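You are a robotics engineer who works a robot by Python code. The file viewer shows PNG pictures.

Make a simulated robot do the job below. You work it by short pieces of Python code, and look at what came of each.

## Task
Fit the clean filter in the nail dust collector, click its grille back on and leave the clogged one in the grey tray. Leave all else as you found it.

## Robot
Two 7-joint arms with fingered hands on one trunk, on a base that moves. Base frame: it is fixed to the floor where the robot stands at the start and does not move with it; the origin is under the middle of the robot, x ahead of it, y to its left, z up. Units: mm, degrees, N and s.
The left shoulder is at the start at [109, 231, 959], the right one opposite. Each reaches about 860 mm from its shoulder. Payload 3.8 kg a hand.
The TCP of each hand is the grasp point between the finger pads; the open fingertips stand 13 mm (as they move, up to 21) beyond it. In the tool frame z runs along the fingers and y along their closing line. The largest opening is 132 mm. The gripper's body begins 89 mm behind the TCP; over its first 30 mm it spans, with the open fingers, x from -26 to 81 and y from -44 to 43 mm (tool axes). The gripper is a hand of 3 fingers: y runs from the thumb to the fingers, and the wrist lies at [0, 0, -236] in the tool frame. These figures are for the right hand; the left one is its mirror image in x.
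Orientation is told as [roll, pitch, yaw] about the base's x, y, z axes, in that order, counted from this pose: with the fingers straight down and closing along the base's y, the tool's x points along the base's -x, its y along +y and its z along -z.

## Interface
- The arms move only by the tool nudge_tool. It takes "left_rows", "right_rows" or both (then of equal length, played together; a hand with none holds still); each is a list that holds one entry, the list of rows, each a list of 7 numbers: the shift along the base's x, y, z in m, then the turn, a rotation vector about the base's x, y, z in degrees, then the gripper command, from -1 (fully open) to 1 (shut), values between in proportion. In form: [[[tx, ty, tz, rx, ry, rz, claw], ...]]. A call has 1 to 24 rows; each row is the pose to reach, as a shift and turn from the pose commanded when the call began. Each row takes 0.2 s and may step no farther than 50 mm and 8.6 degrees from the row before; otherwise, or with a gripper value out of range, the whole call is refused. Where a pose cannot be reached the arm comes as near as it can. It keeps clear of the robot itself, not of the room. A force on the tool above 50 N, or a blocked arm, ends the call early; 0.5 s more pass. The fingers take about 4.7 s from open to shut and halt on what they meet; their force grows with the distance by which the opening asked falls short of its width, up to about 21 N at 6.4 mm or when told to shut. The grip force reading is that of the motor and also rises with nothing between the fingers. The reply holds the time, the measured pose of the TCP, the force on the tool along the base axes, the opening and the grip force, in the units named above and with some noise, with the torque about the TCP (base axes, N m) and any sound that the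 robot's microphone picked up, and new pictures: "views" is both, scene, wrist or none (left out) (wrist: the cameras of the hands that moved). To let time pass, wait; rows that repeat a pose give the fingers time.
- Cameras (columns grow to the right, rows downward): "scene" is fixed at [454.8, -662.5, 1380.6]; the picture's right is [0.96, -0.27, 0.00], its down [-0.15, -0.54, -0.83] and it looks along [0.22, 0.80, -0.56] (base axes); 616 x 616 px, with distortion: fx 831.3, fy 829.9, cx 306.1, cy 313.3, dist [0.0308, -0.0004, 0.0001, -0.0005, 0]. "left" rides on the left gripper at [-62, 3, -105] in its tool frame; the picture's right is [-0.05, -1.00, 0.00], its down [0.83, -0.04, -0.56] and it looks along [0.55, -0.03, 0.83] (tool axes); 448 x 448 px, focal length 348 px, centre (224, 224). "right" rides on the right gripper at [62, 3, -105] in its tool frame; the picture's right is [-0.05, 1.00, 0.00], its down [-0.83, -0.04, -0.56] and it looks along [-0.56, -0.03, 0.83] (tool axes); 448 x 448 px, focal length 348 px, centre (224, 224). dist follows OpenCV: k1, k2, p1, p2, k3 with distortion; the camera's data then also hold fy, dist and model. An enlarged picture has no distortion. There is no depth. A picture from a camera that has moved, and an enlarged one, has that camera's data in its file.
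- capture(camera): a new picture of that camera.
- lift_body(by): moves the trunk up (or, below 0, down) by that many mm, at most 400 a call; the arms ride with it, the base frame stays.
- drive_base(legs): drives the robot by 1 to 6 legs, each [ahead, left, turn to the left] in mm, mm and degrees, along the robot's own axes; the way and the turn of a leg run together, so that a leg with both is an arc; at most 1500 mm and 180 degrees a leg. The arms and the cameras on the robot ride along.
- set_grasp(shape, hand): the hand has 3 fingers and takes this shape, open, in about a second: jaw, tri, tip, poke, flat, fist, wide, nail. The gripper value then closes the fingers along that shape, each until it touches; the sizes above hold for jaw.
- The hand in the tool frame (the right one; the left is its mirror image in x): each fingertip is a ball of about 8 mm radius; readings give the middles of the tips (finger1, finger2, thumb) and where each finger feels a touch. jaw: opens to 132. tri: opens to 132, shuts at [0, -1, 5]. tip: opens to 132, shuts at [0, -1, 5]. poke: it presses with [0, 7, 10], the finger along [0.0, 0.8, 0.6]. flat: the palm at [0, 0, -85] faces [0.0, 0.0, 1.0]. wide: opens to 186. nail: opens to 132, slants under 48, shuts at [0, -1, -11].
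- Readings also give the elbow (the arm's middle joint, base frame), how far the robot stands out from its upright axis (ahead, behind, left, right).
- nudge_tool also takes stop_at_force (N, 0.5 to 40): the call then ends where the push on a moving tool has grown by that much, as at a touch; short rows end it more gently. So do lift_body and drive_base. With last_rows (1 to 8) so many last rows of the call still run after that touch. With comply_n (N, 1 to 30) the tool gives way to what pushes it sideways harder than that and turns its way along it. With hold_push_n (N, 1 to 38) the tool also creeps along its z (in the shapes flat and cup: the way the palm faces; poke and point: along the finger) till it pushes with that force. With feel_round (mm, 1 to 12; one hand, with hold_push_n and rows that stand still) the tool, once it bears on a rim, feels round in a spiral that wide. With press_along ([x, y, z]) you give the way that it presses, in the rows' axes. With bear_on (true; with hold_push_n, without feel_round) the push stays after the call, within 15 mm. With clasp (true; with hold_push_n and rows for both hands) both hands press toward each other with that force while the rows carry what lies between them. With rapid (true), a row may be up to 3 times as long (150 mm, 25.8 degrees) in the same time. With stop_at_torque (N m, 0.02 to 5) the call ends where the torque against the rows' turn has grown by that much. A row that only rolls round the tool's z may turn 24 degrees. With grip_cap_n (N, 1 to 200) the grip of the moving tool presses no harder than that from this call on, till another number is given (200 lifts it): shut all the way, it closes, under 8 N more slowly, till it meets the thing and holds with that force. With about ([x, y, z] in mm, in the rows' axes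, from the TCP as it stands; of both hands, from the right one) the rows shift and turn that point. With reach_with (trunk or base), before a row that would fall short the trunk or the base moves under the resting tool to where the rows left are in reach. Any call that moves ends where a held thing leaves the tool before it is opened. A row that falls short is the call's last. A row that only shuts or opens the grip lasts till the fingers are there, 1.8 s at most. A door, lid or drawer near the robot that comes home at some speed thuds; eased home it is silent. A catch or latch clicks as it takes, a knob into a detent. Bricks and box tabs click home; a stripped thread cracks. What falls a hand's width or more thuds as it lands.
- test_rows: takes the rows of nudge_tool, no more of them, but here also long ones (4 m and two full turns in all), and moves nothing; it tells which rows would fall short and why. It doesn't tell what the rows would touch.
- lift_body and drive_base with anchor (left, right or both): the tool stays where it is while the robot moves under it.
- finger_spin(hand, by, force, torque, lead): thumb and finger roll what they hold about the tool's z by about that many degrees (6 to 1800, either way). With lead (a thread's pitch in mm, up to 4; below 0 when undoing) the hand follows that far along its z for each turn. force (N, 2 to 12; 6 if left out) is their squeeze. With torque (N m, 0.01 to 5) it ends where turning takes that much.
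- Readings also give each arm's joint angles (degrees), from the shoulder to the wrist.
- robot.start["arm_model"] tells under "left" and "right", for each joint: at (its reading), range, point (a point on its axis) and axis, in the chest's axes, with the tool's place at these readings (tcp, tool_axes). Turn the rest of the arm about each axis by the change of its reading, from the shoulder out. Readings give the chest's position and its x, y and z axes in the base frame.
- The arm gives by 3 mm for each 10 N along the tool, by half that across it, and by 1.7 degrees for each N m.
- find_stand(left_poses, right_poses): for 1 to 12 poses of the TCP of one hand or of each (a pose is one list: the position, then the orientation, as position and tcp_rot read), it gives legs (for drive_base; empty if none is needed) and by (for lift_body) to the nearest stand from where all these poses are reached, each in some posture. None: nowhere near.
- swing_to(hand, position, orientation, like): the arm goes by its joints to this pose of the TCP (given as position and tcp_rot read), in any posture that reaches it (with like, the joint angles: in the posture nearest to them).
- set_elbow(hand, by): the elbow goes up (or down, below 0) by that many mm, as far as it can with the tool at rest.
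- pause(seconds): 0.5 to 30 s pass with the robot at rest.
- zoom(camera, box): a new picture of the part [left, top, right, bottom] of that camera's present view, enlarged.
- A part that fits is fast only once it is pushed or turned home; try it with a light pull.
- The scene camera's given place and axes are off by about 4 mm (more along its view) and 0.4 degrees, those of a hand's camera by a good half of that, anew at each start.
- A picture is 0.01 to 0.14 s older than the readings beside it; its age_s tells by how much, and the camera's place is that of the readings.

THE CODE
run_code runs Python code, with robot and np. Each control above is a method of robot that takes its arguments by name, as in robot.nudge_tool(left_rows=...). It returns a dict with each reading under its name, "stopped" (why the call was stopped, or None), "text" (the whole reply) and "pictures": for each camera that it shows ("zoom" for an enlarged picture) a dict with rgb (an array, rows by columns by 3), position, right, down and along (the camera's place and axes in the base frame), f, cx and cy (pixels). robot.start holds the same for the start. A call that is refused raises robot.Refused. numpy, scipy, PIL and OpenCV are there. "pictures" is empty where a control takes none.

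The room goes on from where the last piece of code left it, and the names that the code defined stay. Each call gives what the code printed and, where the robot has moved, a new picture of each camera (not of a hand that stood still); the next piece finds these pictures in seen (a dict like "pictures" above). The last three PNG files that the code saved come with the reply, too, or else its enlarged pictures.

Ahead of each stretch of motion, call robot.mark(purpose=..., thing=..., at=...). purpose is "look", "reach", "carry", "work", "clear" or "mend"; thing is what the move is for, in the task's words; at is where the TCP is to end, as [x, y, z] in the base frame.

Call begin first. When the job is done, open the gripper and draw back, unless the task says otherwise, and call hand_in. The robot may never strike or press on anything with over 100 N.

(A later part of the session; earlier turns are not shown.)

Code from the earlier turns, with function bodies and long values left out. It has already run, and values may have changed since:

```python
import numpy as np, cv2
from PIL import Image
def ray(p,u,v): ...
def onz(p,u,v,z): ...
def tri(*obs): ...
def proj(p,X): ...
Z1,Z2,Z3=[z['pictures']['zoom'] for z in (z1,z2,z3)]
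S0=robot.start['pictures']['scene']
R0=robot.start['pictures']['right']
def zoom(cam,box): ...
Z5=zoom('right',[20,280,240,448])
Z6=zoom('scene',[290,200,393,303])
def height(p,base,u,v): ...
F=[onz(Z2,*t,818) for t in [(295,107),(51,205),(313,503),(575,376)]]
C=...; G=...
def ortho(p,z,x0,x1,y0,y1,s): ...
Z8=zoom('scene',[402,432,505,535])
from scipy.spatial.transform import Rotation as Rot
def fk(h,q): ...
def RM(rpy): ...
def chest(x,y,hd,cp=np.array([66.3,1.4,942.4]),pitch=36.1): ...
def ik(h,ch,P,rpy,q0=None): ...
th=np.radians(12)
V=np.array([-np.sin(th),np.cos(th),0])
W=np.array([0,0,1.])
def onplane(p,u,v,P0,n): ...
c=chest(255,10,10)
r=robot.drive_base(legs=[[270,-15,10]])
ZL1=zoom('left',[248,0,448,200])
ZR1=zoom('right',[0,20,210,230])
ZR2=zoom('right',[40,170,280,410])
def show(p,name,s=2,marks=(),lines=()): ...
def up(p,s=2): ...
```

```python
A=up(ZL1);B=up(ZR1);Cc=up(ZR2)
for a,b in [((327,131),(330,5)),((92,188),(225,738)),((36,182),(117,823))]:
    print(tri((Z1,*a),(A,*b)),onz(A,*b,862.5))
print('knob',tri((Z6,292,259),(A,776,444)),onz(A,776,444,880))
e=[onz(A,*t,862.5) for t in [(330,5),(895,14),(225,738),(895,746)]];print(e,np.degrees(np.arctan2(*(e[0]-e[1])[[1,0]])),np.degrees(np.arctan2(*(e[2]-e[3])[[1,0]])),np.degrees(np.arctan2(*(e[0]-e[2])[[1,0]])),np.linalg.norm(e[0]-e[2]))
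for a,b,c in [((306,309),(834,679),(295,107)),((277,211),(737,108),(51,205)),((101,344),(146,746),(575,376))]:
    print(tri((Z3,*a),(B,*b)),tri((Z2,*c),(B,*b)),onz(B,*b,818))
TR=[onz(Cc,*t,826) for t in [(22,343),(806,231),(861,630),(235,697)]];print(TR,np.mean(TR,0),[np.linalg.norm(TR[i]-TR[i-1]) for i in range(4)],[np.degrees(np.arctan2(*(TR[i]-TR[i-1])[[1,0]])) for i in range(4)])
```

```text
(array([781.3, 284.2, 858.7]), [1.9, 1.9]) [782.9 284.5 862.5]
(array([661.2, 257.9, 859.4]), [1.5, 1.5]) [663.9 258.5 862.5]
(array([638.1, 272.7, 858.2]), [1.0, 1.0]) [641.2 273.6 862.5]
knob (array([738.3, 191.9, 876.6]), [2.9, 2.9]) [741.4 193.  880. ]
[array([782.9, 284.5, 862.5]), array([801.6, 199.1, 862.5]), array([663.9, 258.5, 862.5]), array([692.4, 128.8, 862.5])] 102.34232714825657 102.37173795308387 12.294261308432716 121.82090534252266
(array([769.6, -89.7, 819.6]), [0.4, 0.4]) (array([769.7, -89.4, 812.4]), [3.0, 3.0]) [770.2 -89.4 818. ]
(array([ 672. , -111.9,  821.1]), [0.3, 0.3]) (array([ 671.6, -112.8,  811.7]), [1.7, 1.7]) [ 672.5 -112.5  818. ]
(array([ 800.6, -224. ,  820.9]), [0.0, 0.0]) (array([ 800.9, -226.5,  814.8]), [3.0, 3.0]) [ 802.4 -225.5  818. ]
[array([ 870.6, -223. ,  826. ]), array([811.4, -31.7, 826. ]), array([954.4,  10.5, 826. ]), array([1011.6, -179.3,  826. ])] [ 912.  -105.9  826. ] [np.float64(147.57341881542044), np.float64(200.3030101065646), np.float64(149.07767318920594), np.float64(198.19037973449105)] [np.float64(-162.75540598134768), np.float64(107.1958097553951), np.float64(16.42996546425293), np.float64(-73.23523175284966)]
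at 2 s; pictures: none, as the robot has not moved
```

```python
last=r
def gval(gap): return float(np.clip(1-2*gap/132,-1,1))
def pos(h): return np.array(last[h+'_position'],float)
def rot(h): return np.array(last[h+'_tcp_rot'],float)
def ease(n):
    t=np.arange(1,n+1)/n; return t*t*(3-2*t)
def path_rows(h,pts,rpy=None,gap=132,n=12,rspan=(0,1),smooth=3):
    P=[pos(h)]+[np.array(p,float) for p in pts]
    for _ in range(smooth if len(P)>2 else 0):
        Q=[P[0]]
        for a,b in zip(P[:-1],P[1:]): Q+=[.75*a+.25*b,.25*a+.75*b]
        P=Q+[P[-1]]
    P=np.array(P);s=np.r_[0,np.cumsum(np.linalg.norm(np.diff(P,axis=0),axis=1))]+1e-9*np.arange(len(P))
    e=ease(n);X=np.stack([np.interp(e*s[-1],s,P[:,k]) for k in range(3)],1)
    rv=np.zeros(3) if rpy is None else np.degrees(Rot.from_matrix(RM(rpy)@RM(rot(h)).T).as_rotvec())
    t=np.clip((np.arange(1,n+1)/n-rspan[0])/(rspan[1]-rspan[0]),0,1);er=.5*t+.5*t*t*(3-2*t)
    return [[[float(x) for x in np.r_[(X[i]-P[0])/1000,rv*er[i],gval(gap)]] for i in range(n)]]
def rel_rows(d,gap,n,rv=(0,0,0),lin=False,hold=0):
    e=np.arange(1,n+1)/n if lin else ease(n)
    e=np.r_[e,np.ones(hold)]
    return [[[float(x) for x in np.r_[np.array(d)*k/1000,np.array(rv)*k,gval(gap)]] for k in e]]
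def rep(h=None):
    o={'left':'right_','right':'left_'}.get(h,'#')
    print('\n'.join(l for l in last['text'].split('\n') if not l.startswith((o,'stands','chest axes','trunk','robot x'))));print('stopped',last['stopped']);print()
def go(h,rows,**k):
    global last
    last=robot.nudge_tool(**{h+'_rows':rows},**k);rep(h);return last
rows=path_rows('left',[[738,200,1000],[740,191,918]],[0,0,12.3],gap=46,n=15)
print(robot.test_rows(left_rows=rows)['text'])
robot.mark(purpose='reach',thing='grille',at=[740,191,918])
go('left',rows)
```

```text
every row is in reach
left fingertips at the last pose, as now bent (base frame): [[734.0, 265.0, 913.0], [711.0, 260.0, 913.0], [755.0, 117.0, 914.0]]
time_s: 5.6
left_position: [738.6, 190.3, 917.5]
left_tcp_rot: [-0.2, -0.2, 12.5]
left_ft_force: [0.3, 0.1, -0.5]
left_wrist_torque: [0.0, 0.03, -0.02]
left_finger_gap: 44.9
left_grasp_force: 0.1
left_shape: jaw
left_fingertips: [[-12.1, 29.4, 5.0], [11.9, 30.5, 4.8], [-0.1, -32.7, 3.7]]
left_joint angles: [154.7, 62.2, -89.8, 98.0, -59.9, 94.4, -19.5]
left_elbow: [558.8, 428.7, 1116.2]
left joints allow a turn about the tool's z of: [160.0, -200.0]
chest position: [334.0, 18.5, 942.0]
stopped None
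at 6 s; pictures: scene, left
```

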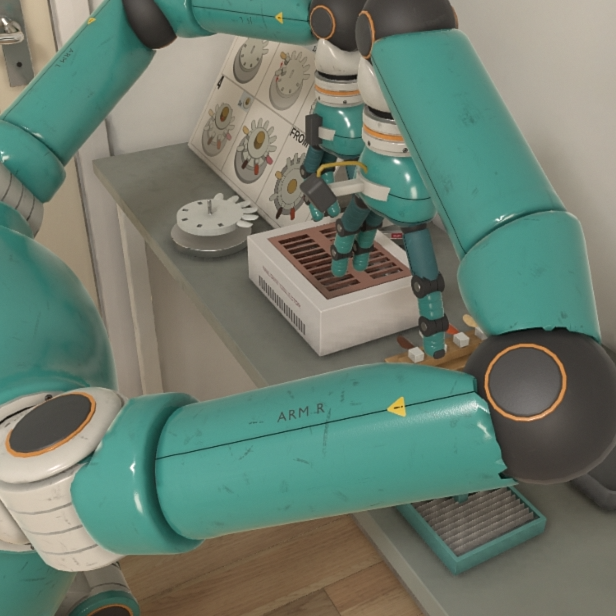

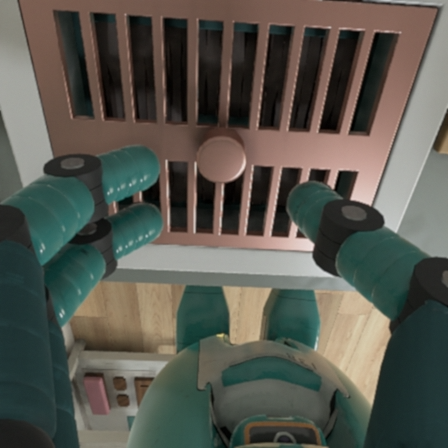

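```python
L2=seen['left'];ZL2=zoom('left',[165,100,277,212])
show(L2,'a.png',marks=[[740,192,880],[782.9,284.5,862.5],[663.9,258.5,862.5]]);show(ZL2,'b.png',marks=[[740,192,880]])
```

```text
at 6 s; pictures: a.png, b.png
```

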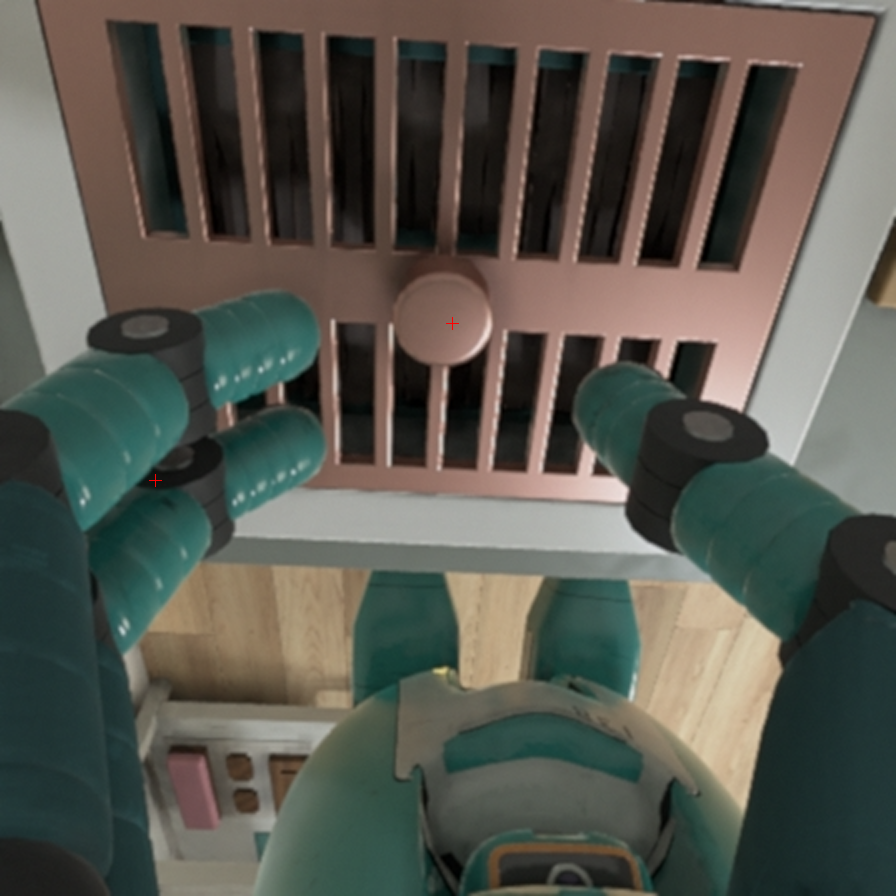

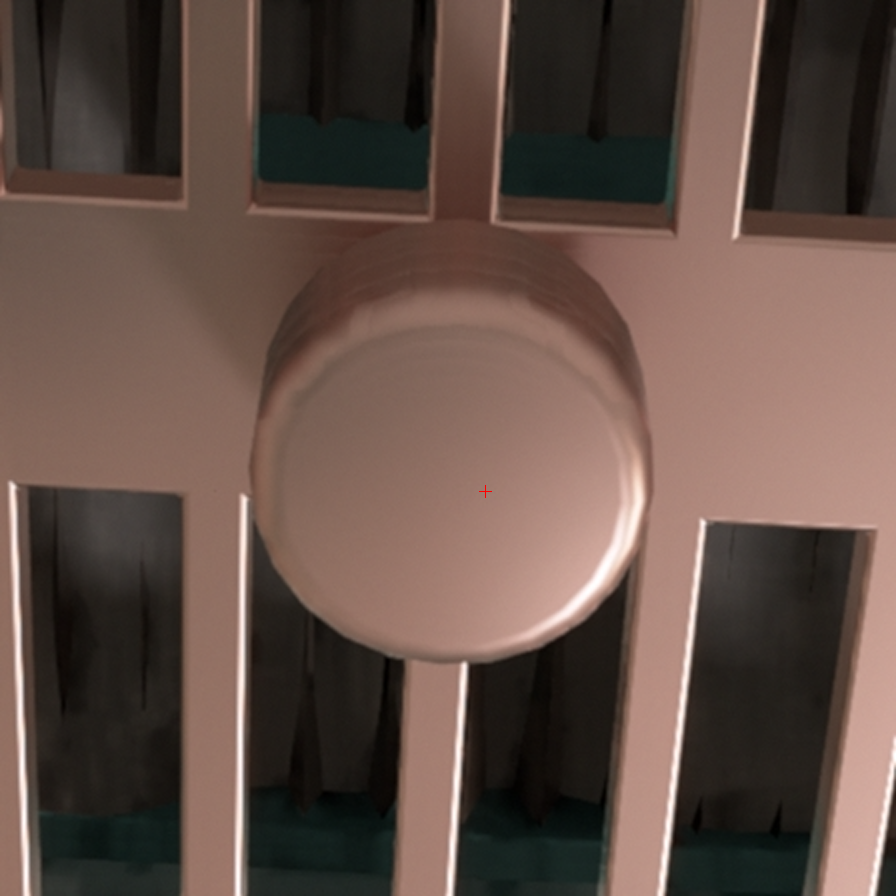

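```python
A2=up(L2);K2=up(ZL2)
print('knob',tri((K2,452,485),(A,776,444)))
for a,b in [((397,76),(107,19)),((350,362),(142,238)),((843,84),(465,43)),((645,476),(332,320)),((586,699),(332,464)),((755,81),(395,38))]:
    print(tri((A,*a),(A2,*b)))
for z in (860,862.5):
    q=[onz(K2,*t,z) for t in [(187,207),(735,238),(703,520),(187,492)]];print(z,np.mean(q,0),onz(A2,877,13,z),onz(K2,452,485,z+18))
    s=[onz(A2,*t,z) for t in [(107,19),(801,64)]];print(np.degrees(np.arctan2(*(s[0]-s[1])[[1,0]])),np.linalg.norm(s[0]-s[1]))
# check finger tips against the camera
Rl=RM(rot('left'))
print([proj(A2,pos('left')+Rl@np.array(t)) for t in last['left_fingertips']])
```

```text
knob (array([741.4, 194.4, 882.8]), [0.4, 0.4])
(array([776.6, 271.4, 864.9]), [0.1, 0.1])
(array([735.6, 262.8, 866.7]), [0.0, 0.0])
(array([791.3, 203.6, 865.9]), [0.1, 0.1])
(array([734.5, 216.3, 886.3]), [2.1, 2.1])
(array([697.5, 209. , 887. ]), [3.0, 3.0])
(array([788.5, 217. , 865.6]), [0.0, 0.0])
860 [738.9 193.6 860. ] [817.9 125.9 860. ] [739.  193.6 878. ]
102.30105471507021 140.8355108644747
862.5 [739.9 193.8 862.5] [817.6 127.2 862.5] [740.1 193.9 880.5]
102.30105471507021 138.67545701686012
[array([293.1, 334.9]), array([296.1, 451. ]), array([638.6, 415.4])]
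at 6 s; pictures: none, as the robot has not moved
```

```python
robot.mark(purpose='reach',thing='grille',at=[741.3,193.4,880.5])
rows=path_rows('left',[[741.3,193.4,880.5]],[0,0,12.3],gap=36,n=6)
rows[0]+= [rows[0][-1][:6]+[1.0]]
go('left',rows)
```

```text
time_s: 8.8
left_position: [741.4, 195.5, 880.3]
left_tcp_rot: [0.0, 0.4, 12.5]
left_ft_force: [0.0, -1.6, -0.5]
left_wrist_torque: [0.0, -0.04, 0.02]
left_finger_gap: 13.8
left_grasp_force: 15.2
left_shape: jaw
left_fingertips: [[-11.8, 10.4, 5.3], [11.1, 11.2, 5.4], [0.5, -18.6, 4.4]]
left_touch: [[-7.0, 6.0, 4.8], [7.7, 7.0, 5.0], [1.0, -12.5, 3.9]]
left_joint angles: [151.1, 62.7, -90.7, 101.0, -62.7, 91.0, -18.8]
left_elbow: [564.6, 433.1, 1099.8]
left joints allow a turn about the tool's z of: [160.0, -200.0]
chest position: [334.1, 18.4, 942.0]
stopped None
at 9 s; pictures: scene, left
```

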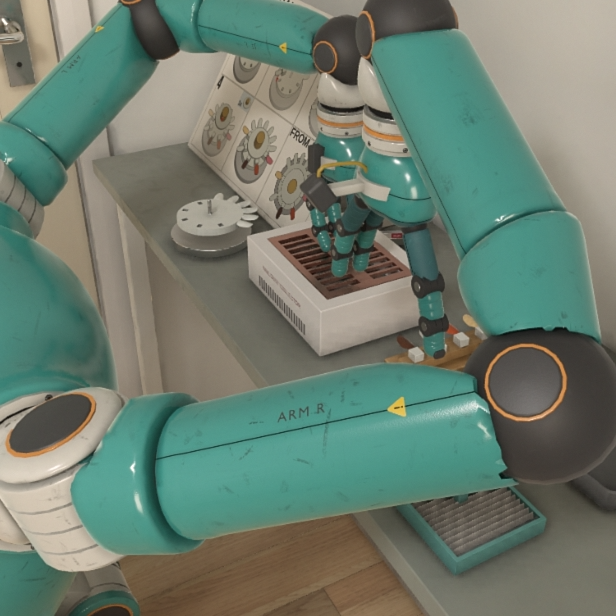

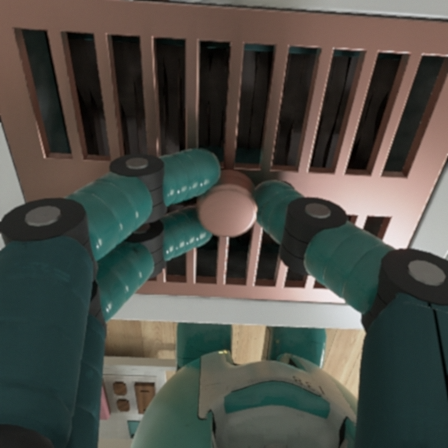

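```python
L3=seen['left'];GP=pos('left');GR=rot('left');S3=seen['scene']
robot.mark(purpose='work',thing='grille',at=list(GP+[0,0,25]))
go('left',rel_rows([0,0,25],0,7),stop_at_force=22)
```

```text
time_s: 10.6
left_position: [741.8, 192.6, 906.3]
left_tcp_rot: [0.0, 0.4, 12.5]
left_ft_force: [0.1, 0.4, -1.3]
left_wrist_torque: [0.01, 0.03, -0.03]
left_finger_gap: 13.2
left_grasp_force: 21.4
left_shape: jaw
left_fingertips: [[-12.0, 9.6, 4.4], [11.1, 11.2, 5.4], [0.5, -18.6, 4.4]]
left_touch: [[-7.3, 4.6, 4.8], [7.9, 7.4, 4.7], [1.0, -12.3, 4.4]]
left_joint angles: [153.8, 62.2, -90.7, 98.3, -60.5, 93.4, -20.1]
left_elbow: [562.2, 432.1, 1111.9]
left joints allow a turn about the tool's z of: [160.0, -200.0]
chest position: [334.1, 18.4, 941.9]
heard: pop
stopped None
at 11 s; pictures: scene, left
```

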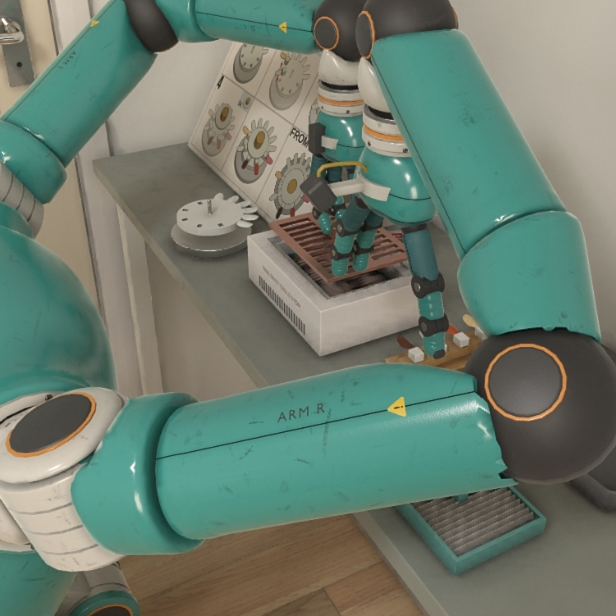

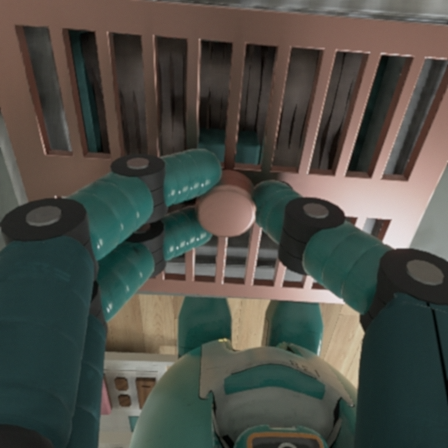

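```python
L4=seen['left'];P4=pos('left');R4=rot('left')
lr=path_rows('left',[[735,203,945],[592,392,945]],None,gap=0,n=12);lr[0]+=[lr[0][-1]]*5
rr=path_rows('right',[[725,80,960],[741.3,194,920]],[0,0,102.3],gap=38,n=17)
print(robot.test_rows(left_rows=lr,right_rows=rr)['text'])
```

```text
every row is in reach
left fingertips at the last pose, as now bent (base frame): [[601.0, 404.0, 941.0], [577.0, 401.0, 940.0], [595.0, 375.0, 941.0]]
right fingertips at the last pose, as now bent (base frame): [[671.0, 166.0, 915.0], [665.0, 190.0, 915.0], [814.0, 210.0, 917.0]]
at 11 s; pictures: scene
```

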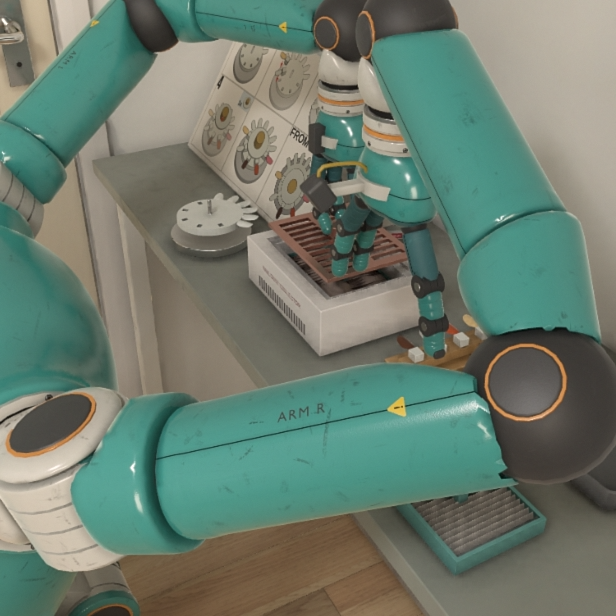

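```python
robot.mark(purpose='reach',thing='clogged filter (grille held aside)',at=[741.3,194,920])
last=robot.nudge_tool(left_rows=lr,right_rows=rr);rep()
```

```text
time_s: 14.3
left_position: [591.8, 394.0, 945.0]
left_tcp_rot: [0.0, 0.4, 12.5]
left_ft_force: [1.0, 0.6, -1.4]
left_wrist_torque: [-0.01, 0.03, 0.0]
left_finger_gap: 13.2
left_grasp_force: 21.2
left_shape: jaw
left_fingertips: [[-12.0, 9.6, 4.4], [11.1, 11.2, 5.4], [0.5, -18.6, 4.4]]
left_touch: [[-8.0, 4.9, 4.9], [7.4, 6.9, 4.9], [1.3, -11.4, 4.5]]
left_joint angles: [151.6, 104.0, -77.4, 118.7, -57.0, 112.2, -34.0]
left_elbow: [383.3, 561.0, 1052.1]
right_position: [742.7, 195.3, 920.9]
right_tcp_rot: [0.0, -0.2, 102.3]
right_ft_force: [-0.7, 0.1, -0.7]
right_wrist_torque: [0.0, 0.01, -0.02]
right_finger_gap: 38.8
right_grasp_force: 0.0
right_shape: jaw
right_fingertips: [[12.0, 27.5, 5.7], [-11.4, 26.4, 5.4], [0.0, -27.9, 4.4]]
right_joint angles: [146.1, 25.8, -69.0, 67.6, 105.9, -105.7, -104.6]
right_elbow: [699.7, -89.4, 1068.8]
left joints allow a turn about the tool's z of: [140.0, -200.0]
right joints allow a turn about the tool's z of: [290.0, -60.0]
chest position: [333.9, 18.4, 942.2]
stopped None
at 14 s; pictures: scene, right, left
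```

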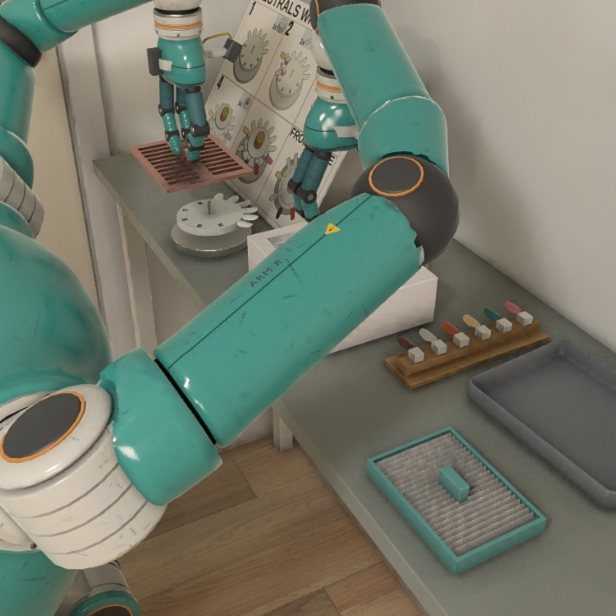

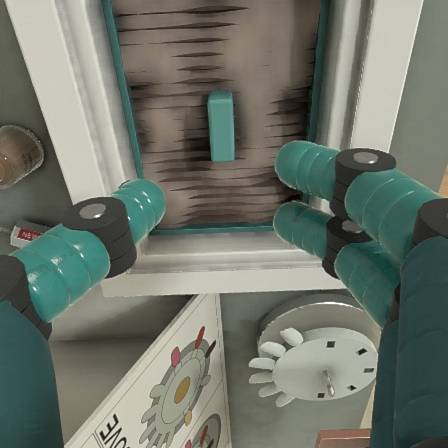

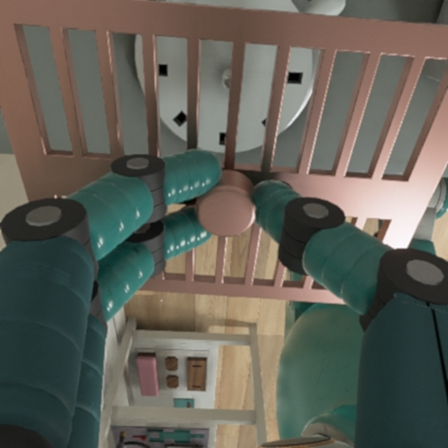

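```python
R2=seen['right'];ZR3=zoom('right',[165,70,277,182]);ZR4=zoom('right',[90,120,330,360])
show(R2,'a.png');show(ZR3,'b.png');show(ZR4,'c.png')
```

```text
at 14 s; pictures: a.png, b.png, c.png
```

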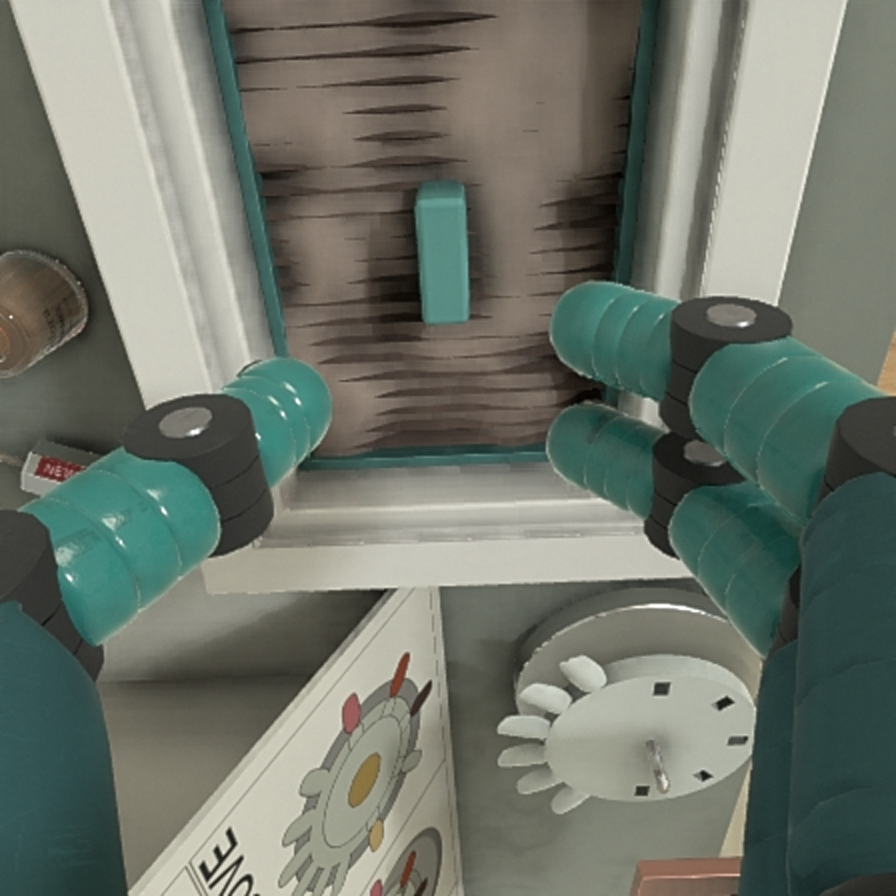

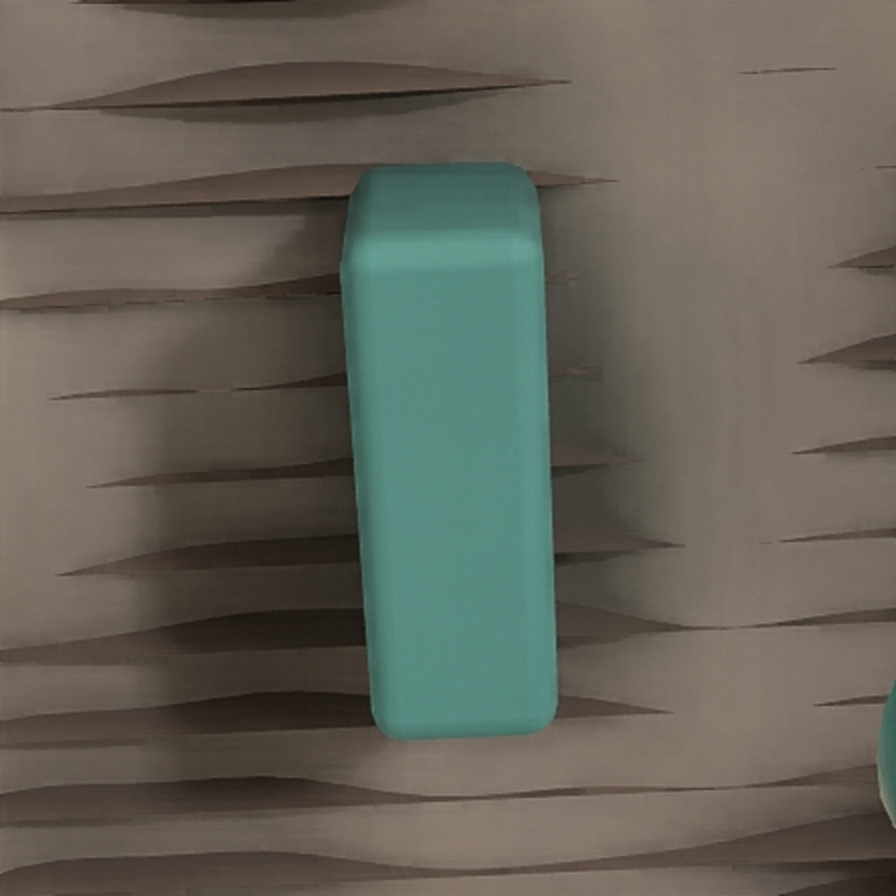

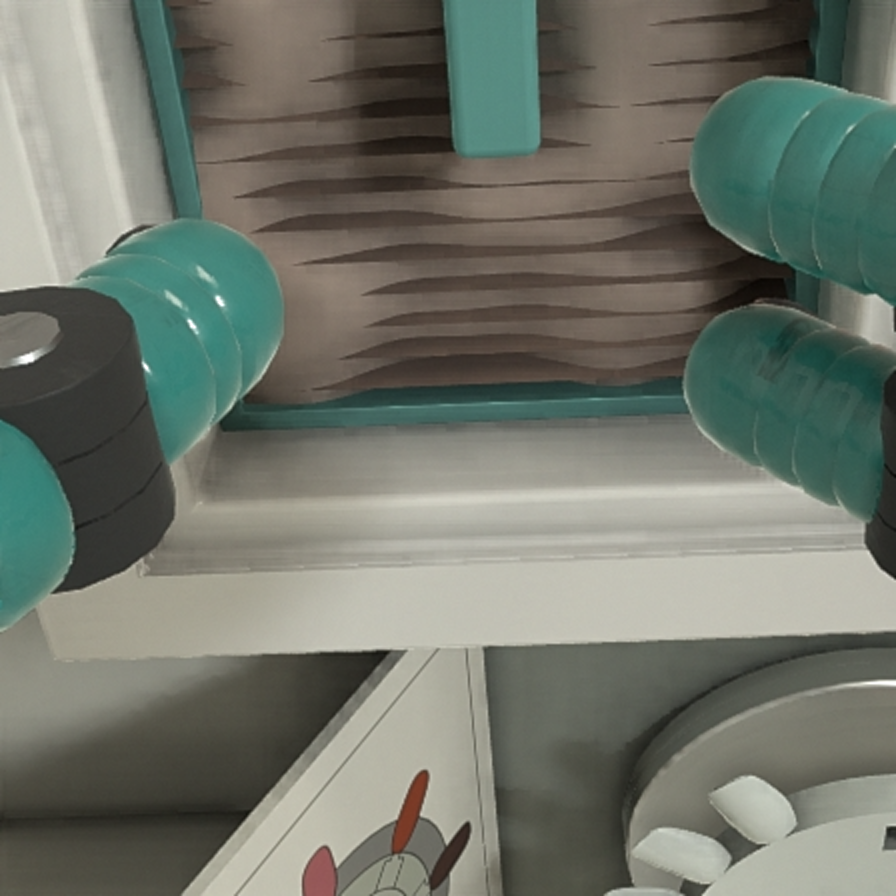

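```python
th=np.radians(12.3);U=np.array([np.cos(th),np.sin(th),0]);V=np.array([-np.sin(th),np.cos(th),0])
C0=np.array([741.3,194.2,0])
def uv(P): return np.array([(P-C0)@U,(P-C0)@V,P[2]])
A3=up(R2);K3=up(ZR3);K4=up(ZR4)
for z in (862,865,868):
    print('box',z,[uv(onz(A3,*t,z)) for t in [(13,0),(140,400),(847,0),(779,300)]],[uv(onz(K4,*t,z)) for t in [(55,661),(890,637),(140,576),(860,549)]])
for z in (828,832,836,840):
    print('filter',z,[uv(onz(A3,*t,z)) for t in [(202,0),(272,355),(660,0),(631,280)]],[uv(onz(K4,*t,z)) for t in [(222,431),(690,414)]])
for z in (842,846,850,854):
    print('tab',z,[uv(onz(K3,*t,z)) for t in [(341,270),(544,262),(372,715),(557,708),(443,245),(465,739)]])
print('clean tab',[onz(B,*t,834) for t in [(281,464),(452,448),(476,515),(303,534)]])
print(tri((B,380,490),(Z3,181,299)), tri((B,380,490),(Z8,316,271)))
```

```text
box 862 [array([ 82.1, -62. , 862. ]), array([ 84.3,  28.8, 862. ]), array([-82.3, -53.5, 862. ]), array([-82.2,   9.1, 862. ])] [array([ 83.3, 102.6, 862. ]), array([-63.2, 104.7, 862. ]), array([ 64.2,  83.6, 862. ]), array([-55.9,  84.1, 862. ])]
box 865 [array([ 80.6, -62. , 865. ]), array([ 82.6,  27.2, 865. ]), array([-80.9, -53.6, 865. ]), array([-80.8,   7.8, 865. ])] [array([ 81.7,  99.6, 865. ]), array([-62.1, 101.6, 865. ]), array([ 63.,  81., 865.]), array([-54.9,  81.5, 865. ])]
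box 868 [array([ 79., -62., 868.]), array([ 81. ,  25.5, 868. ]), array([-79.4, -53.8, 868. ]), array([-79.3,   6.5, 868. ])] [array([ 80.1,  96.6, 868. ]), array([-61. ,  98.6, 868. ]), array([ 61.8,  78.3, 868. ]), array([-53.9,  78.8, 868. ])]
filter 828 [array([ 55. , -59.9, 828. ]), array([ 56.4,  33.6, 828. ]), array([-54.1, -54.3, 828. ]), array([-53.8,  15.1, 828. ])] [array([ 55.5,  78.6, 828. ]), array([-31.8,  79.4, 828. ])]
filter 832 [array([ 53.8, -60. , 832. ]), array([ 55.2,  31.7, 832. ]), array([-53.1, -54.4, 832. ]), array([-52.7,  13.5, 832. ])] [array([ 54.3,  75.8, 832. ]), array([-31.3,  76.5, 832. ])]
filter 836 [array([ 52.6, -60. , 836. ]), array([ 54. ,  29.8, 836. ]), array([-52.1, -54.6, 836. ]), array([-51.7,  12. , 836. ])] [array([ 53.2,  73. , 836. ]), array([-30.7,  73.7, 836. ])]
filter 840 [array([ 51.4, -60. , 840. ]), array([ 52.7,  27.9, 840. ]), array([-51. , -54.7, 840. ]), array([-50.7,  10.4, 840. ])] [array([ 52. ,  70.1, 840. ]), array([-30.1,  70.9, 840. ])]
tab 842 [array([  7.1, -12.6, 842. ]), array([ -6. , -12.5, 842. ]), array([  7.3,  18.1, 842. ]), array([ -5.7,  18.3, 842. ]), array([  0.5, -13.9, 842. ]), array([  0.9,  20.3, 842. ])]
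tab 846 [array([  6.9, -13.7, 846. ]), array([ -5.9, -13.5, 846. ]), array([  7.1,  16.4, 846. ]), array([ -5.7,  16.5, 846. ]), array([  0.4, -14.9, 846. ]), array([  0.8,  18.5, 846. ])]
tab 850 [array([  6.7, -14.7, 850. ]), array([ -5.9, -14.6, 850. ]), array([  6.9,  14.7, 850. ]), array([ -5.6,  14.8, 850. ]), array([  0.3, -15.9, 850. ]), array([  0.7,  16.7, 850. ])]
tab 854 [array([  6.4, -15.8, 854. ]), array([ -5.8, -15.6, 854. ]), array([  6.6,  13. , 854. ]), array([ -5.6,  13.1, 854. ]), array([  0.2, -16.9, 854. ]), array([  0.6,  15. , 854. ])]
clean tab [array([ 733.7, -184.5,  834. ]), array([ 727.4, -155.8,  834. ]), array([ 738.7, -152.4,  834. ]), array([ 745.9, -182.3,  834. ])]
(array([ 737.1, -168.7,  831.3]), [0.6, 0.6]) (array([ 736.4, -170.3,  827.2]), [2.4, 2.4])
at 14 s; pictures: none, as the robot has not moved
```

```python
from scipy.ndimage import map_coordinates, gaussian_filter1d
def prof(p,P0,d,rng,avgdir=None,avg=3,step=0.1):
    ts=np.arange(rng[0],rng[1],step);out=0;offs=np.linspace(-avg,avg,9) if avgdir is not None else [0]
    for o in offs:
        X=np.array(P0)+ts[:,None]*np.array(d)+(o*np.array(avgdir) if avgdir is not None else 0)
        D=X-p['position'];a=D@p['along'];u=p['cx']+p['f']*(D@p['right'])/a;v=p['cy']+p['f']*(D@p['down'])/a
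        out=out+np.stack([map_coordinates(p['rgb'][...,k].astype(float),[v,u],order=1,cval=np.nan) for k in range(3)],1)
    return ts,out/len(offs)
def edge(p,P0,d,rng,avgdir,w=(1,0,0),sign=1,avg=3):
    ts,c=prof(p,P0,d,rng,avgdir,avg);s=c@np.array(w,float)
    g=gaussian_filter1d(s,3,order=1)*sign
    if np.isnan(g).all():return np.nan
    return round(float(ts[np.nanargmax(g)]),1)
z=842
for v in (-50,-30,-10,5):
    P=C0+v*V+z*W;print(v,edge(R2,P,U,(46,58),V),edge(R2,P,-U,(46,58),V))
for u in (-25,0,25,40):
    P=C0+u*U+z*W;print(u,edge(ZR4,P,V,(62,76),U))
# clean filter in the earlier right view
t2=np.radians(13.3);U2=np.array([np.cos(t2),np.sin(t2),0]);V2=np.array([-np.sin(t2),np.cos(t2),0])
for z in (818,820.5,823):
    q=[onz(B,*t,z) for t in [(834,679),(737,108),(146,746)]];print(z,np.linalg.norm(q[0]-q[1]),np.linalg.norm(q[0]-q[2]),(q[1]+q[2])/2,np.degrees(np.arctan2(*(q[0]-q[2])[[1,0]])), 'tab',height(B,(q[1]+q[2])/2,379,490))
ZR5=zoom('right',[0,0,180,180]);ZR6=zoom('right',[268,0,448,180]);show(ZR5,'a.png');show(ZR6,'b.png')
show(L4,'c.png')
```

```text
-50 51.1 57.2
-30 51.3 57.0
-10 51.4 56.9
5 51.5 56.9
-25 65.2
0 65.0
25 64.9
40 69.0
818 100.44495759906773 139.8738972238269 [ 737.5 -169.   818. ] 103.31250085425076 tab [ 737.2 -169.3  831.8]
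820.5 99.48541463384936 138.53769262673268 [ 736.5 -168.2  820.5] 103.31250085425079 tab [ 736.2 -168.5  834.1]
823 98.52587166863088 137.2014880296384 [ 735.6 -167.3  823. ] 103.31250085425076 tab [ 735.3 -167.7  836.5]
at 14 s; pictures: a.png, b.png, c.png
```

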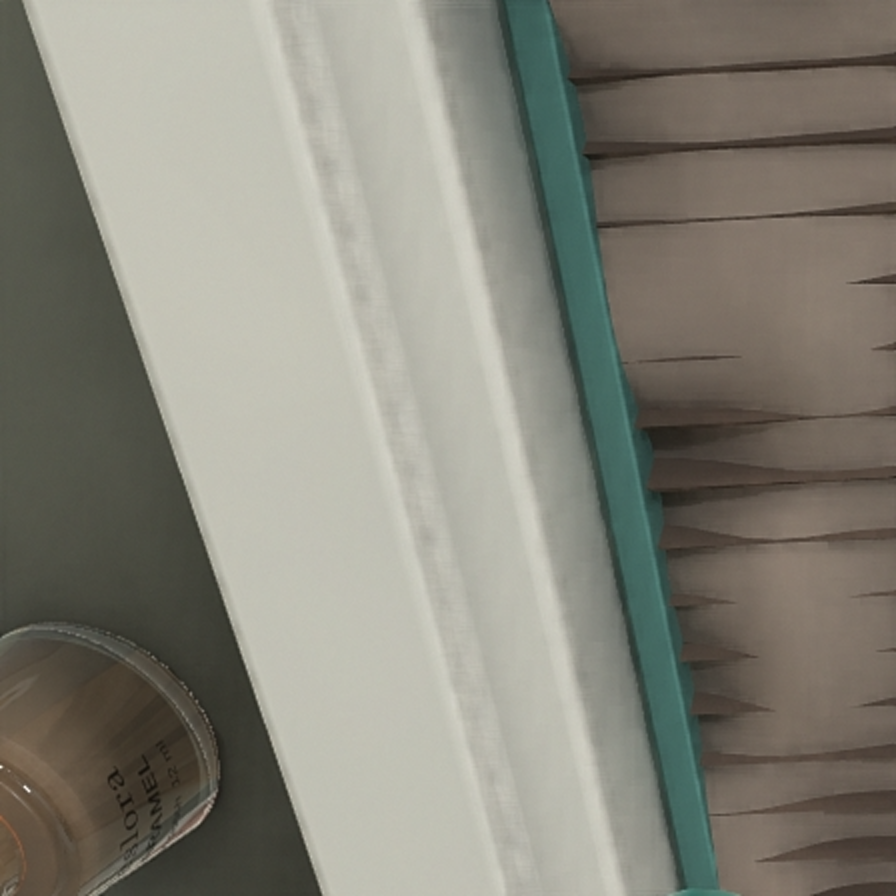

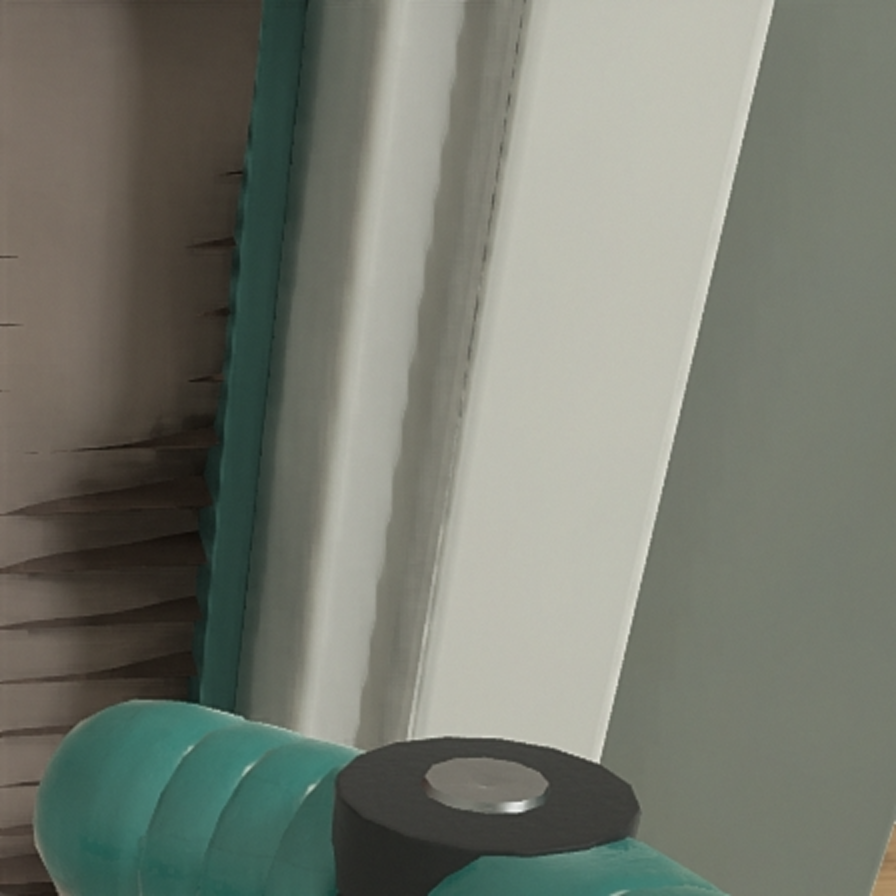

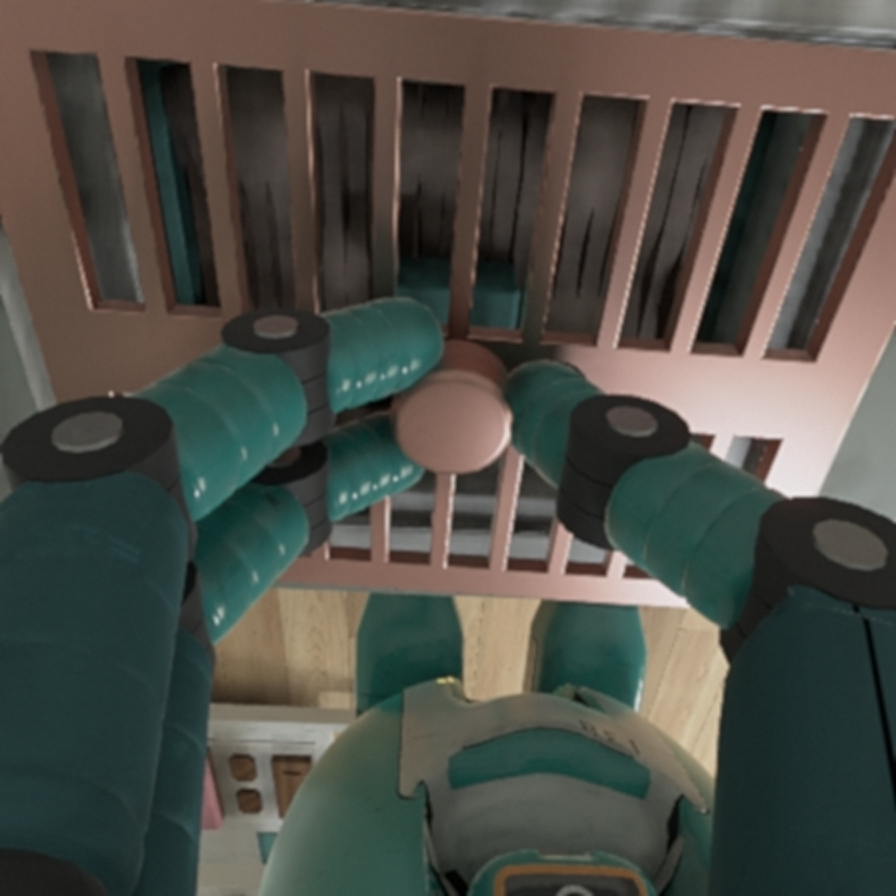

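```python
P2=pos('right');Ro2=rot('right')
robot.mark(purpose='reach',thing='clogged filter',at=[741.8,193.7,854])
go('right',path_rows('right',[[741.8,193.7,866]],[0,0,102.3],gap=28,n=6))
R3=last['pictures'].get('right') or robot.capture(camera='right')['pictures']['right']
ZR7=zoom('right',[165,120,285,240])
def rect(c,hu,hv,z,U=U,V=V): return [np.array([c[0],c[1],z])+a*hu*U+b*hv*V for a,b in [(1,1),(1,-1),(-1,-1),(-1,1)]]
cc=C0+0.4*U-1.8*V
show(R3,'a.png',lines=[rect(cc,49.7,69.3,843.7),rect(cc,6,15.7,857)]);show(ZR7,'b.png',lines=[rect(cc,6,15.7,857)])
```

```text
time_s: 16.0
right_position: [740.2, 192.5, 865.5]
right_tcp_rot: [0.0, -0.2, 102.2]
right_ft_force: [-0.4, -0.6, 0.1]
right_wrist_torque: [-0.01, -0.02, -0.01]
right_finger_gap: 27.3
right_grasp_force: 0.1
right_shape: jaw
right_fingertips: [[12.1, 22.2, 5.2], [-12.5, 21.8, 4.3], [-0.1, -23.3, 4.3]]
right_joint angles: [140.2, 27.0, -70.0, 75.0, 102.5, -101.3, -101.2]
right_elbow: [716.9, -99.2, 1037.4]
right joints allow a turn about the tool's z of: [290.0, -70.0]
chest position: [334.0, 18.4, 942.3]
stopped None
at 16 s; pictures: scene, right, a.png, b.png
```

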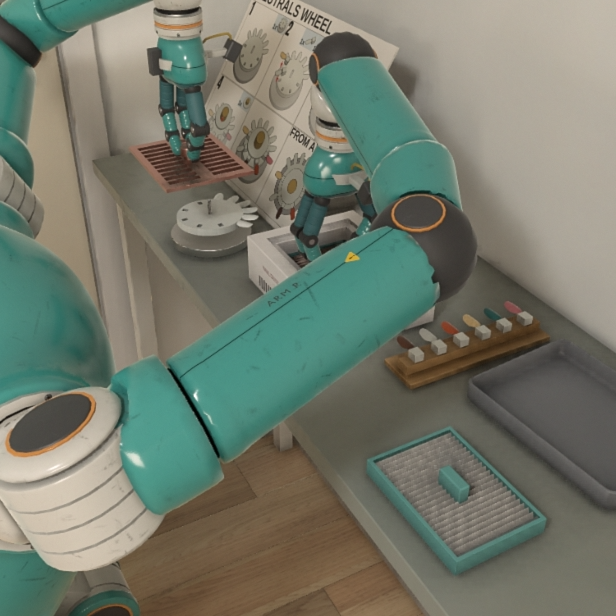

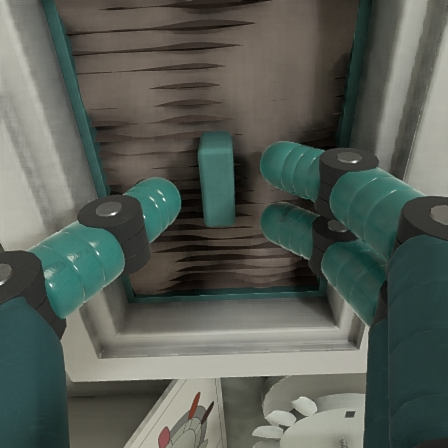

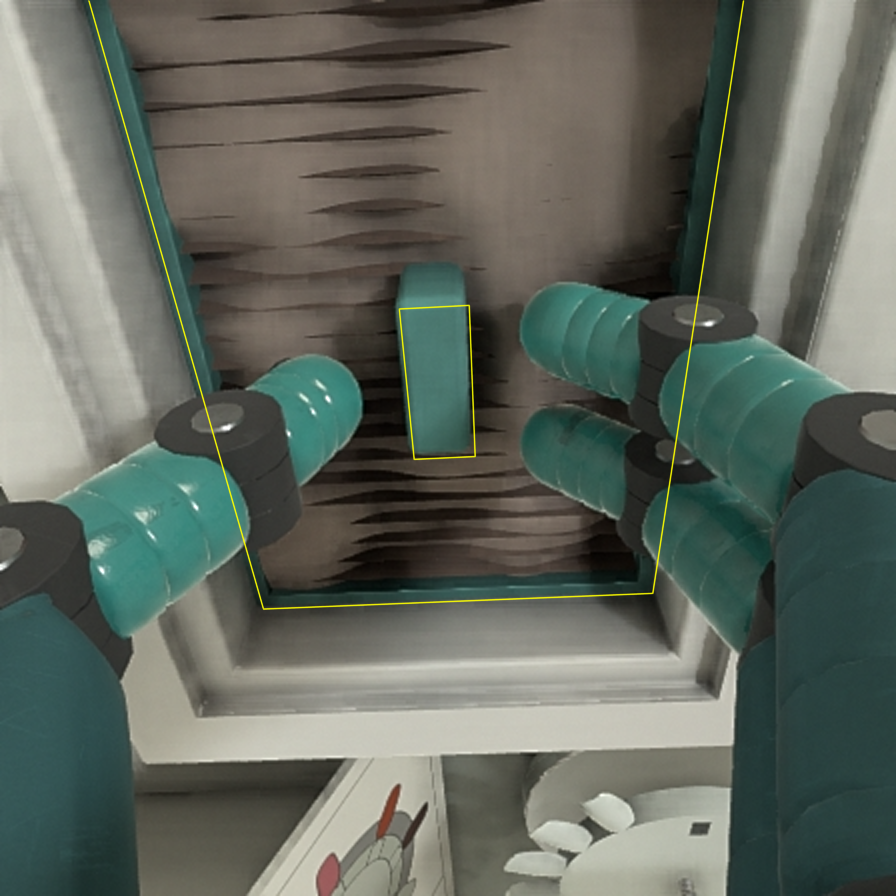

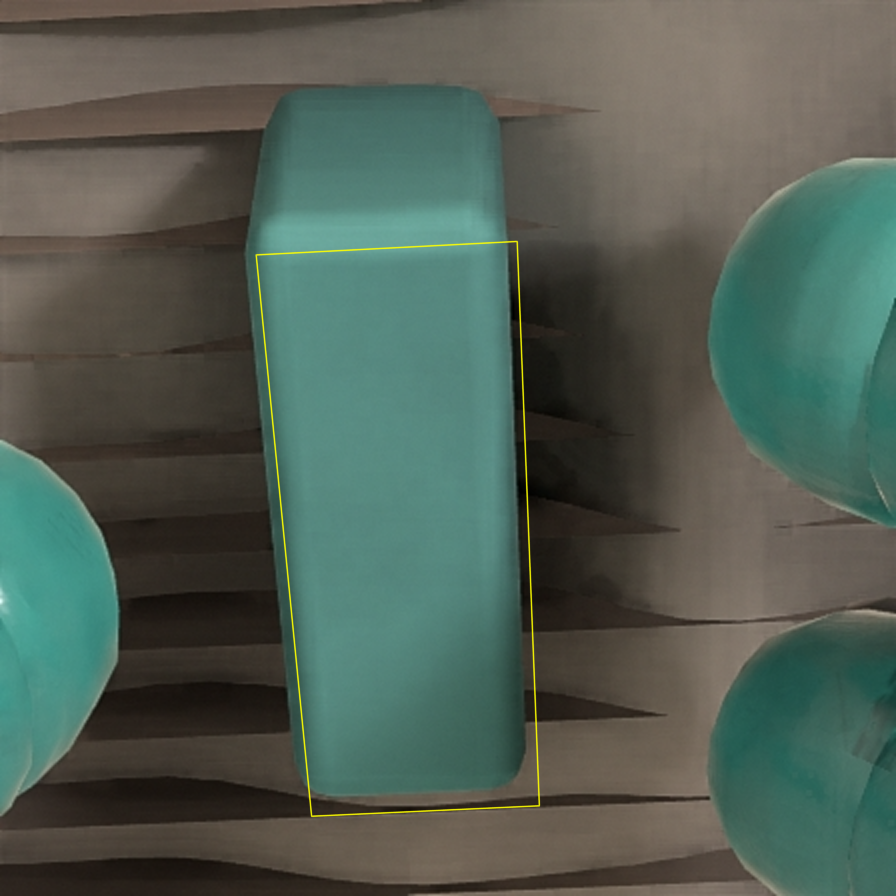

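```python
P3=pos('right')
ZR8=zoom('right',[0,0,180,180]);ZR9=zoom('right',[268,0,448,180]);ZR10=zoom('right',[80,150,378,448])
def outer_edge(p,P,d,rng,av):
    ts,c=prof(p,P,d,rng,av,3);teal=(c[:,1]-c[:,0])/(c.sum(1)+1)
    g=gaussian_filter1d(teal,2,order=1)
    return round(float(ts[np.nanargmin(g)]),1) if not np.isnan(g).all() else np.nan
for z in (838,841,844):
    for nm,a,b,e in [('hi',ZR5,ZR6,ZR4),('lo',ZR8,ZR9,ZR10)]:
        o=[(outer_edge(a,C0+v*V+z*W,U,(46,56),V),outer_edge(b,C0+v*V+z*W,-U,(46,56),V)) for v in (-45,-20)]
        print(z,nm,o,[round(x+y,1) for x,y in o],[outer_edge(e,C0+u*U+z*W,V,(60,76),U) for u in (-20,0,30)])
A4=up(R3);K7=up(ZR7)
print(uv(tri((K4,140,576),(A4,197,718))[0]),uv(tri((K4,55,661),(A4,143,765))[0]),uv(tri((K3,465,739),(K7,412,794))[0]))
for z in (865,867):print([uv(onz(A4,*t,z)) for t in [(197,718),(720,699)]],[uv(onz(A4,*t,z-7)) for t in [(237,670),(680,655)]])
show(ZR10,'a.png')
```

```text
838 hi [(52.2, 51.5), (52.4, 51.4)] [103.7, 103.8] [71.9, 71.8, 71.7]
838 lo [(54.0, 52.1), (54.0, 51.5)] [106.1, 105.5] [73.0, 72.9, 68.7]
841 hi [(51.3, 50.8), (51.5, 50.6)] [102.1, 102.1] [69.8, 69.7, 69.6]
841 lo [(52.6, 51.2), (52.8, 50.4)] [103.8, 103.2] [69.9, 69.8, 65.6]
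844 hi [(50.4, 50.0), (50.6, 49.8)] [100.4, 100.4] [67.7, 67.6, 67.5]
844 lo [(51.2, 50.0), (51.5, 49.3)] [101.2, 100.8] [66.8, 66.7, 62.6]
[ 62.3  78.2 867.9] [ 80.7  96.5 867.8] [  0.9  15.1 853.7]
[array([ 64.6,  82. , 865. ]), array([-61.7,  81.9, 865. ])] [array([ 54.6,  73.4, 858. ]), array([-53.2,  74.1, 858. ])]
[array([ 63.2,  79.2, 867. ]), array([-60.6,  79.2, 867. ])] [array([ 53.5,  71. , 860. ]), array([-52.3,  71.6, 860. ])]
at 16 s; pictures: a.png
```

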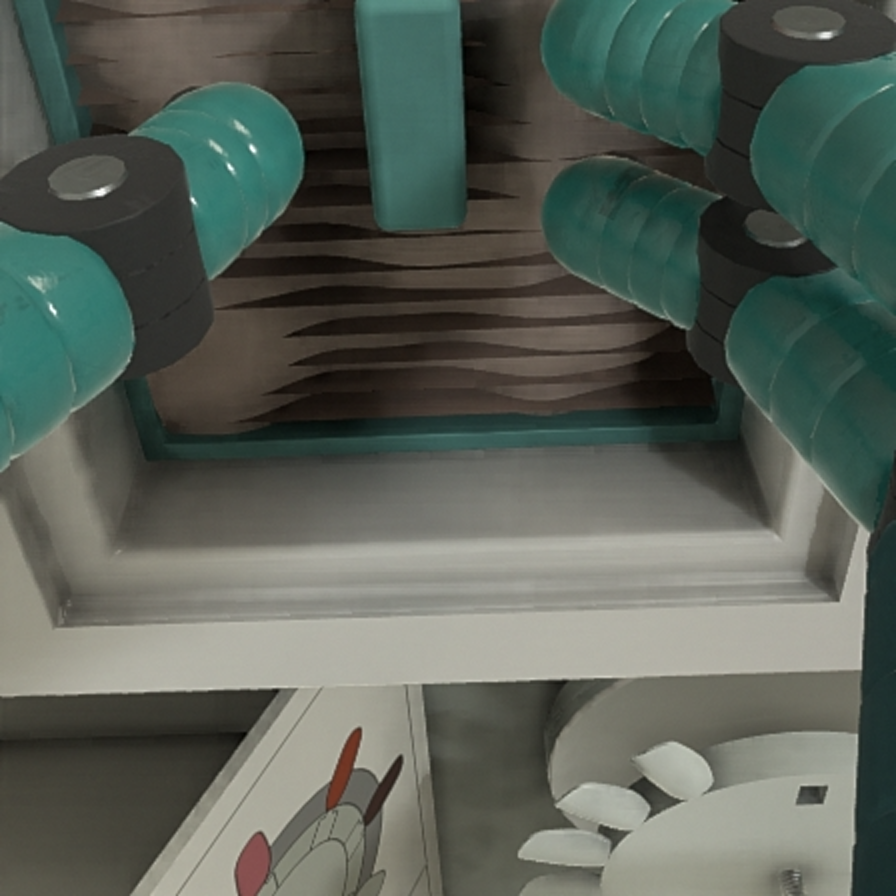

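```python
robot.mark(purpose='reach',thing='clogged filter',at=[742,193.7,852.5])
go('right',rel_rows([1.6,1.3,-12.8],28,4),stop_at_force=2.5)
```

```text
time_s: 17.4
right_position: [741.2, 194.1, 857.1]
right_tcp_rot: [0.0, -0.2, 102.2]
right_ft_force: [0.1, -0.4, 2.1]
right_wrist_torque: [-0.01, -0.03, -0.02]
right_finger_gap: 27.4
right_grasp_force: 0.1
right_shape: jaw
right_fingertips: [[12.1, 22.2, 5.2], [-12.5, 21.8, 4.3], [-0.1, -23.3, 4.3]]
right_touch: [-, -, [2.1, -26.1, 15.5]]
right_joint angles: [139.3, 26.9, -70.2, 75.2, 101.7, -100.7, -101.2]
right_elbow: [714.7, -98.5, 1030.7]
right joints allow a turn about the tool's z of: [290.0, -70.0]
chest position: [333.9, 18.4, 942.2]
stopped in row 4 (right hand): the force on the tool changed by as much as was asked; the commanded pose now lies on the row's line, as far along as the tool got
stopped stopped in row 4 (right hand): the force on the tool changed by as much as was asked; the commanded pose now lies on the row's line, as far along as the tool got
at 17 s; pictures: scene, right
```

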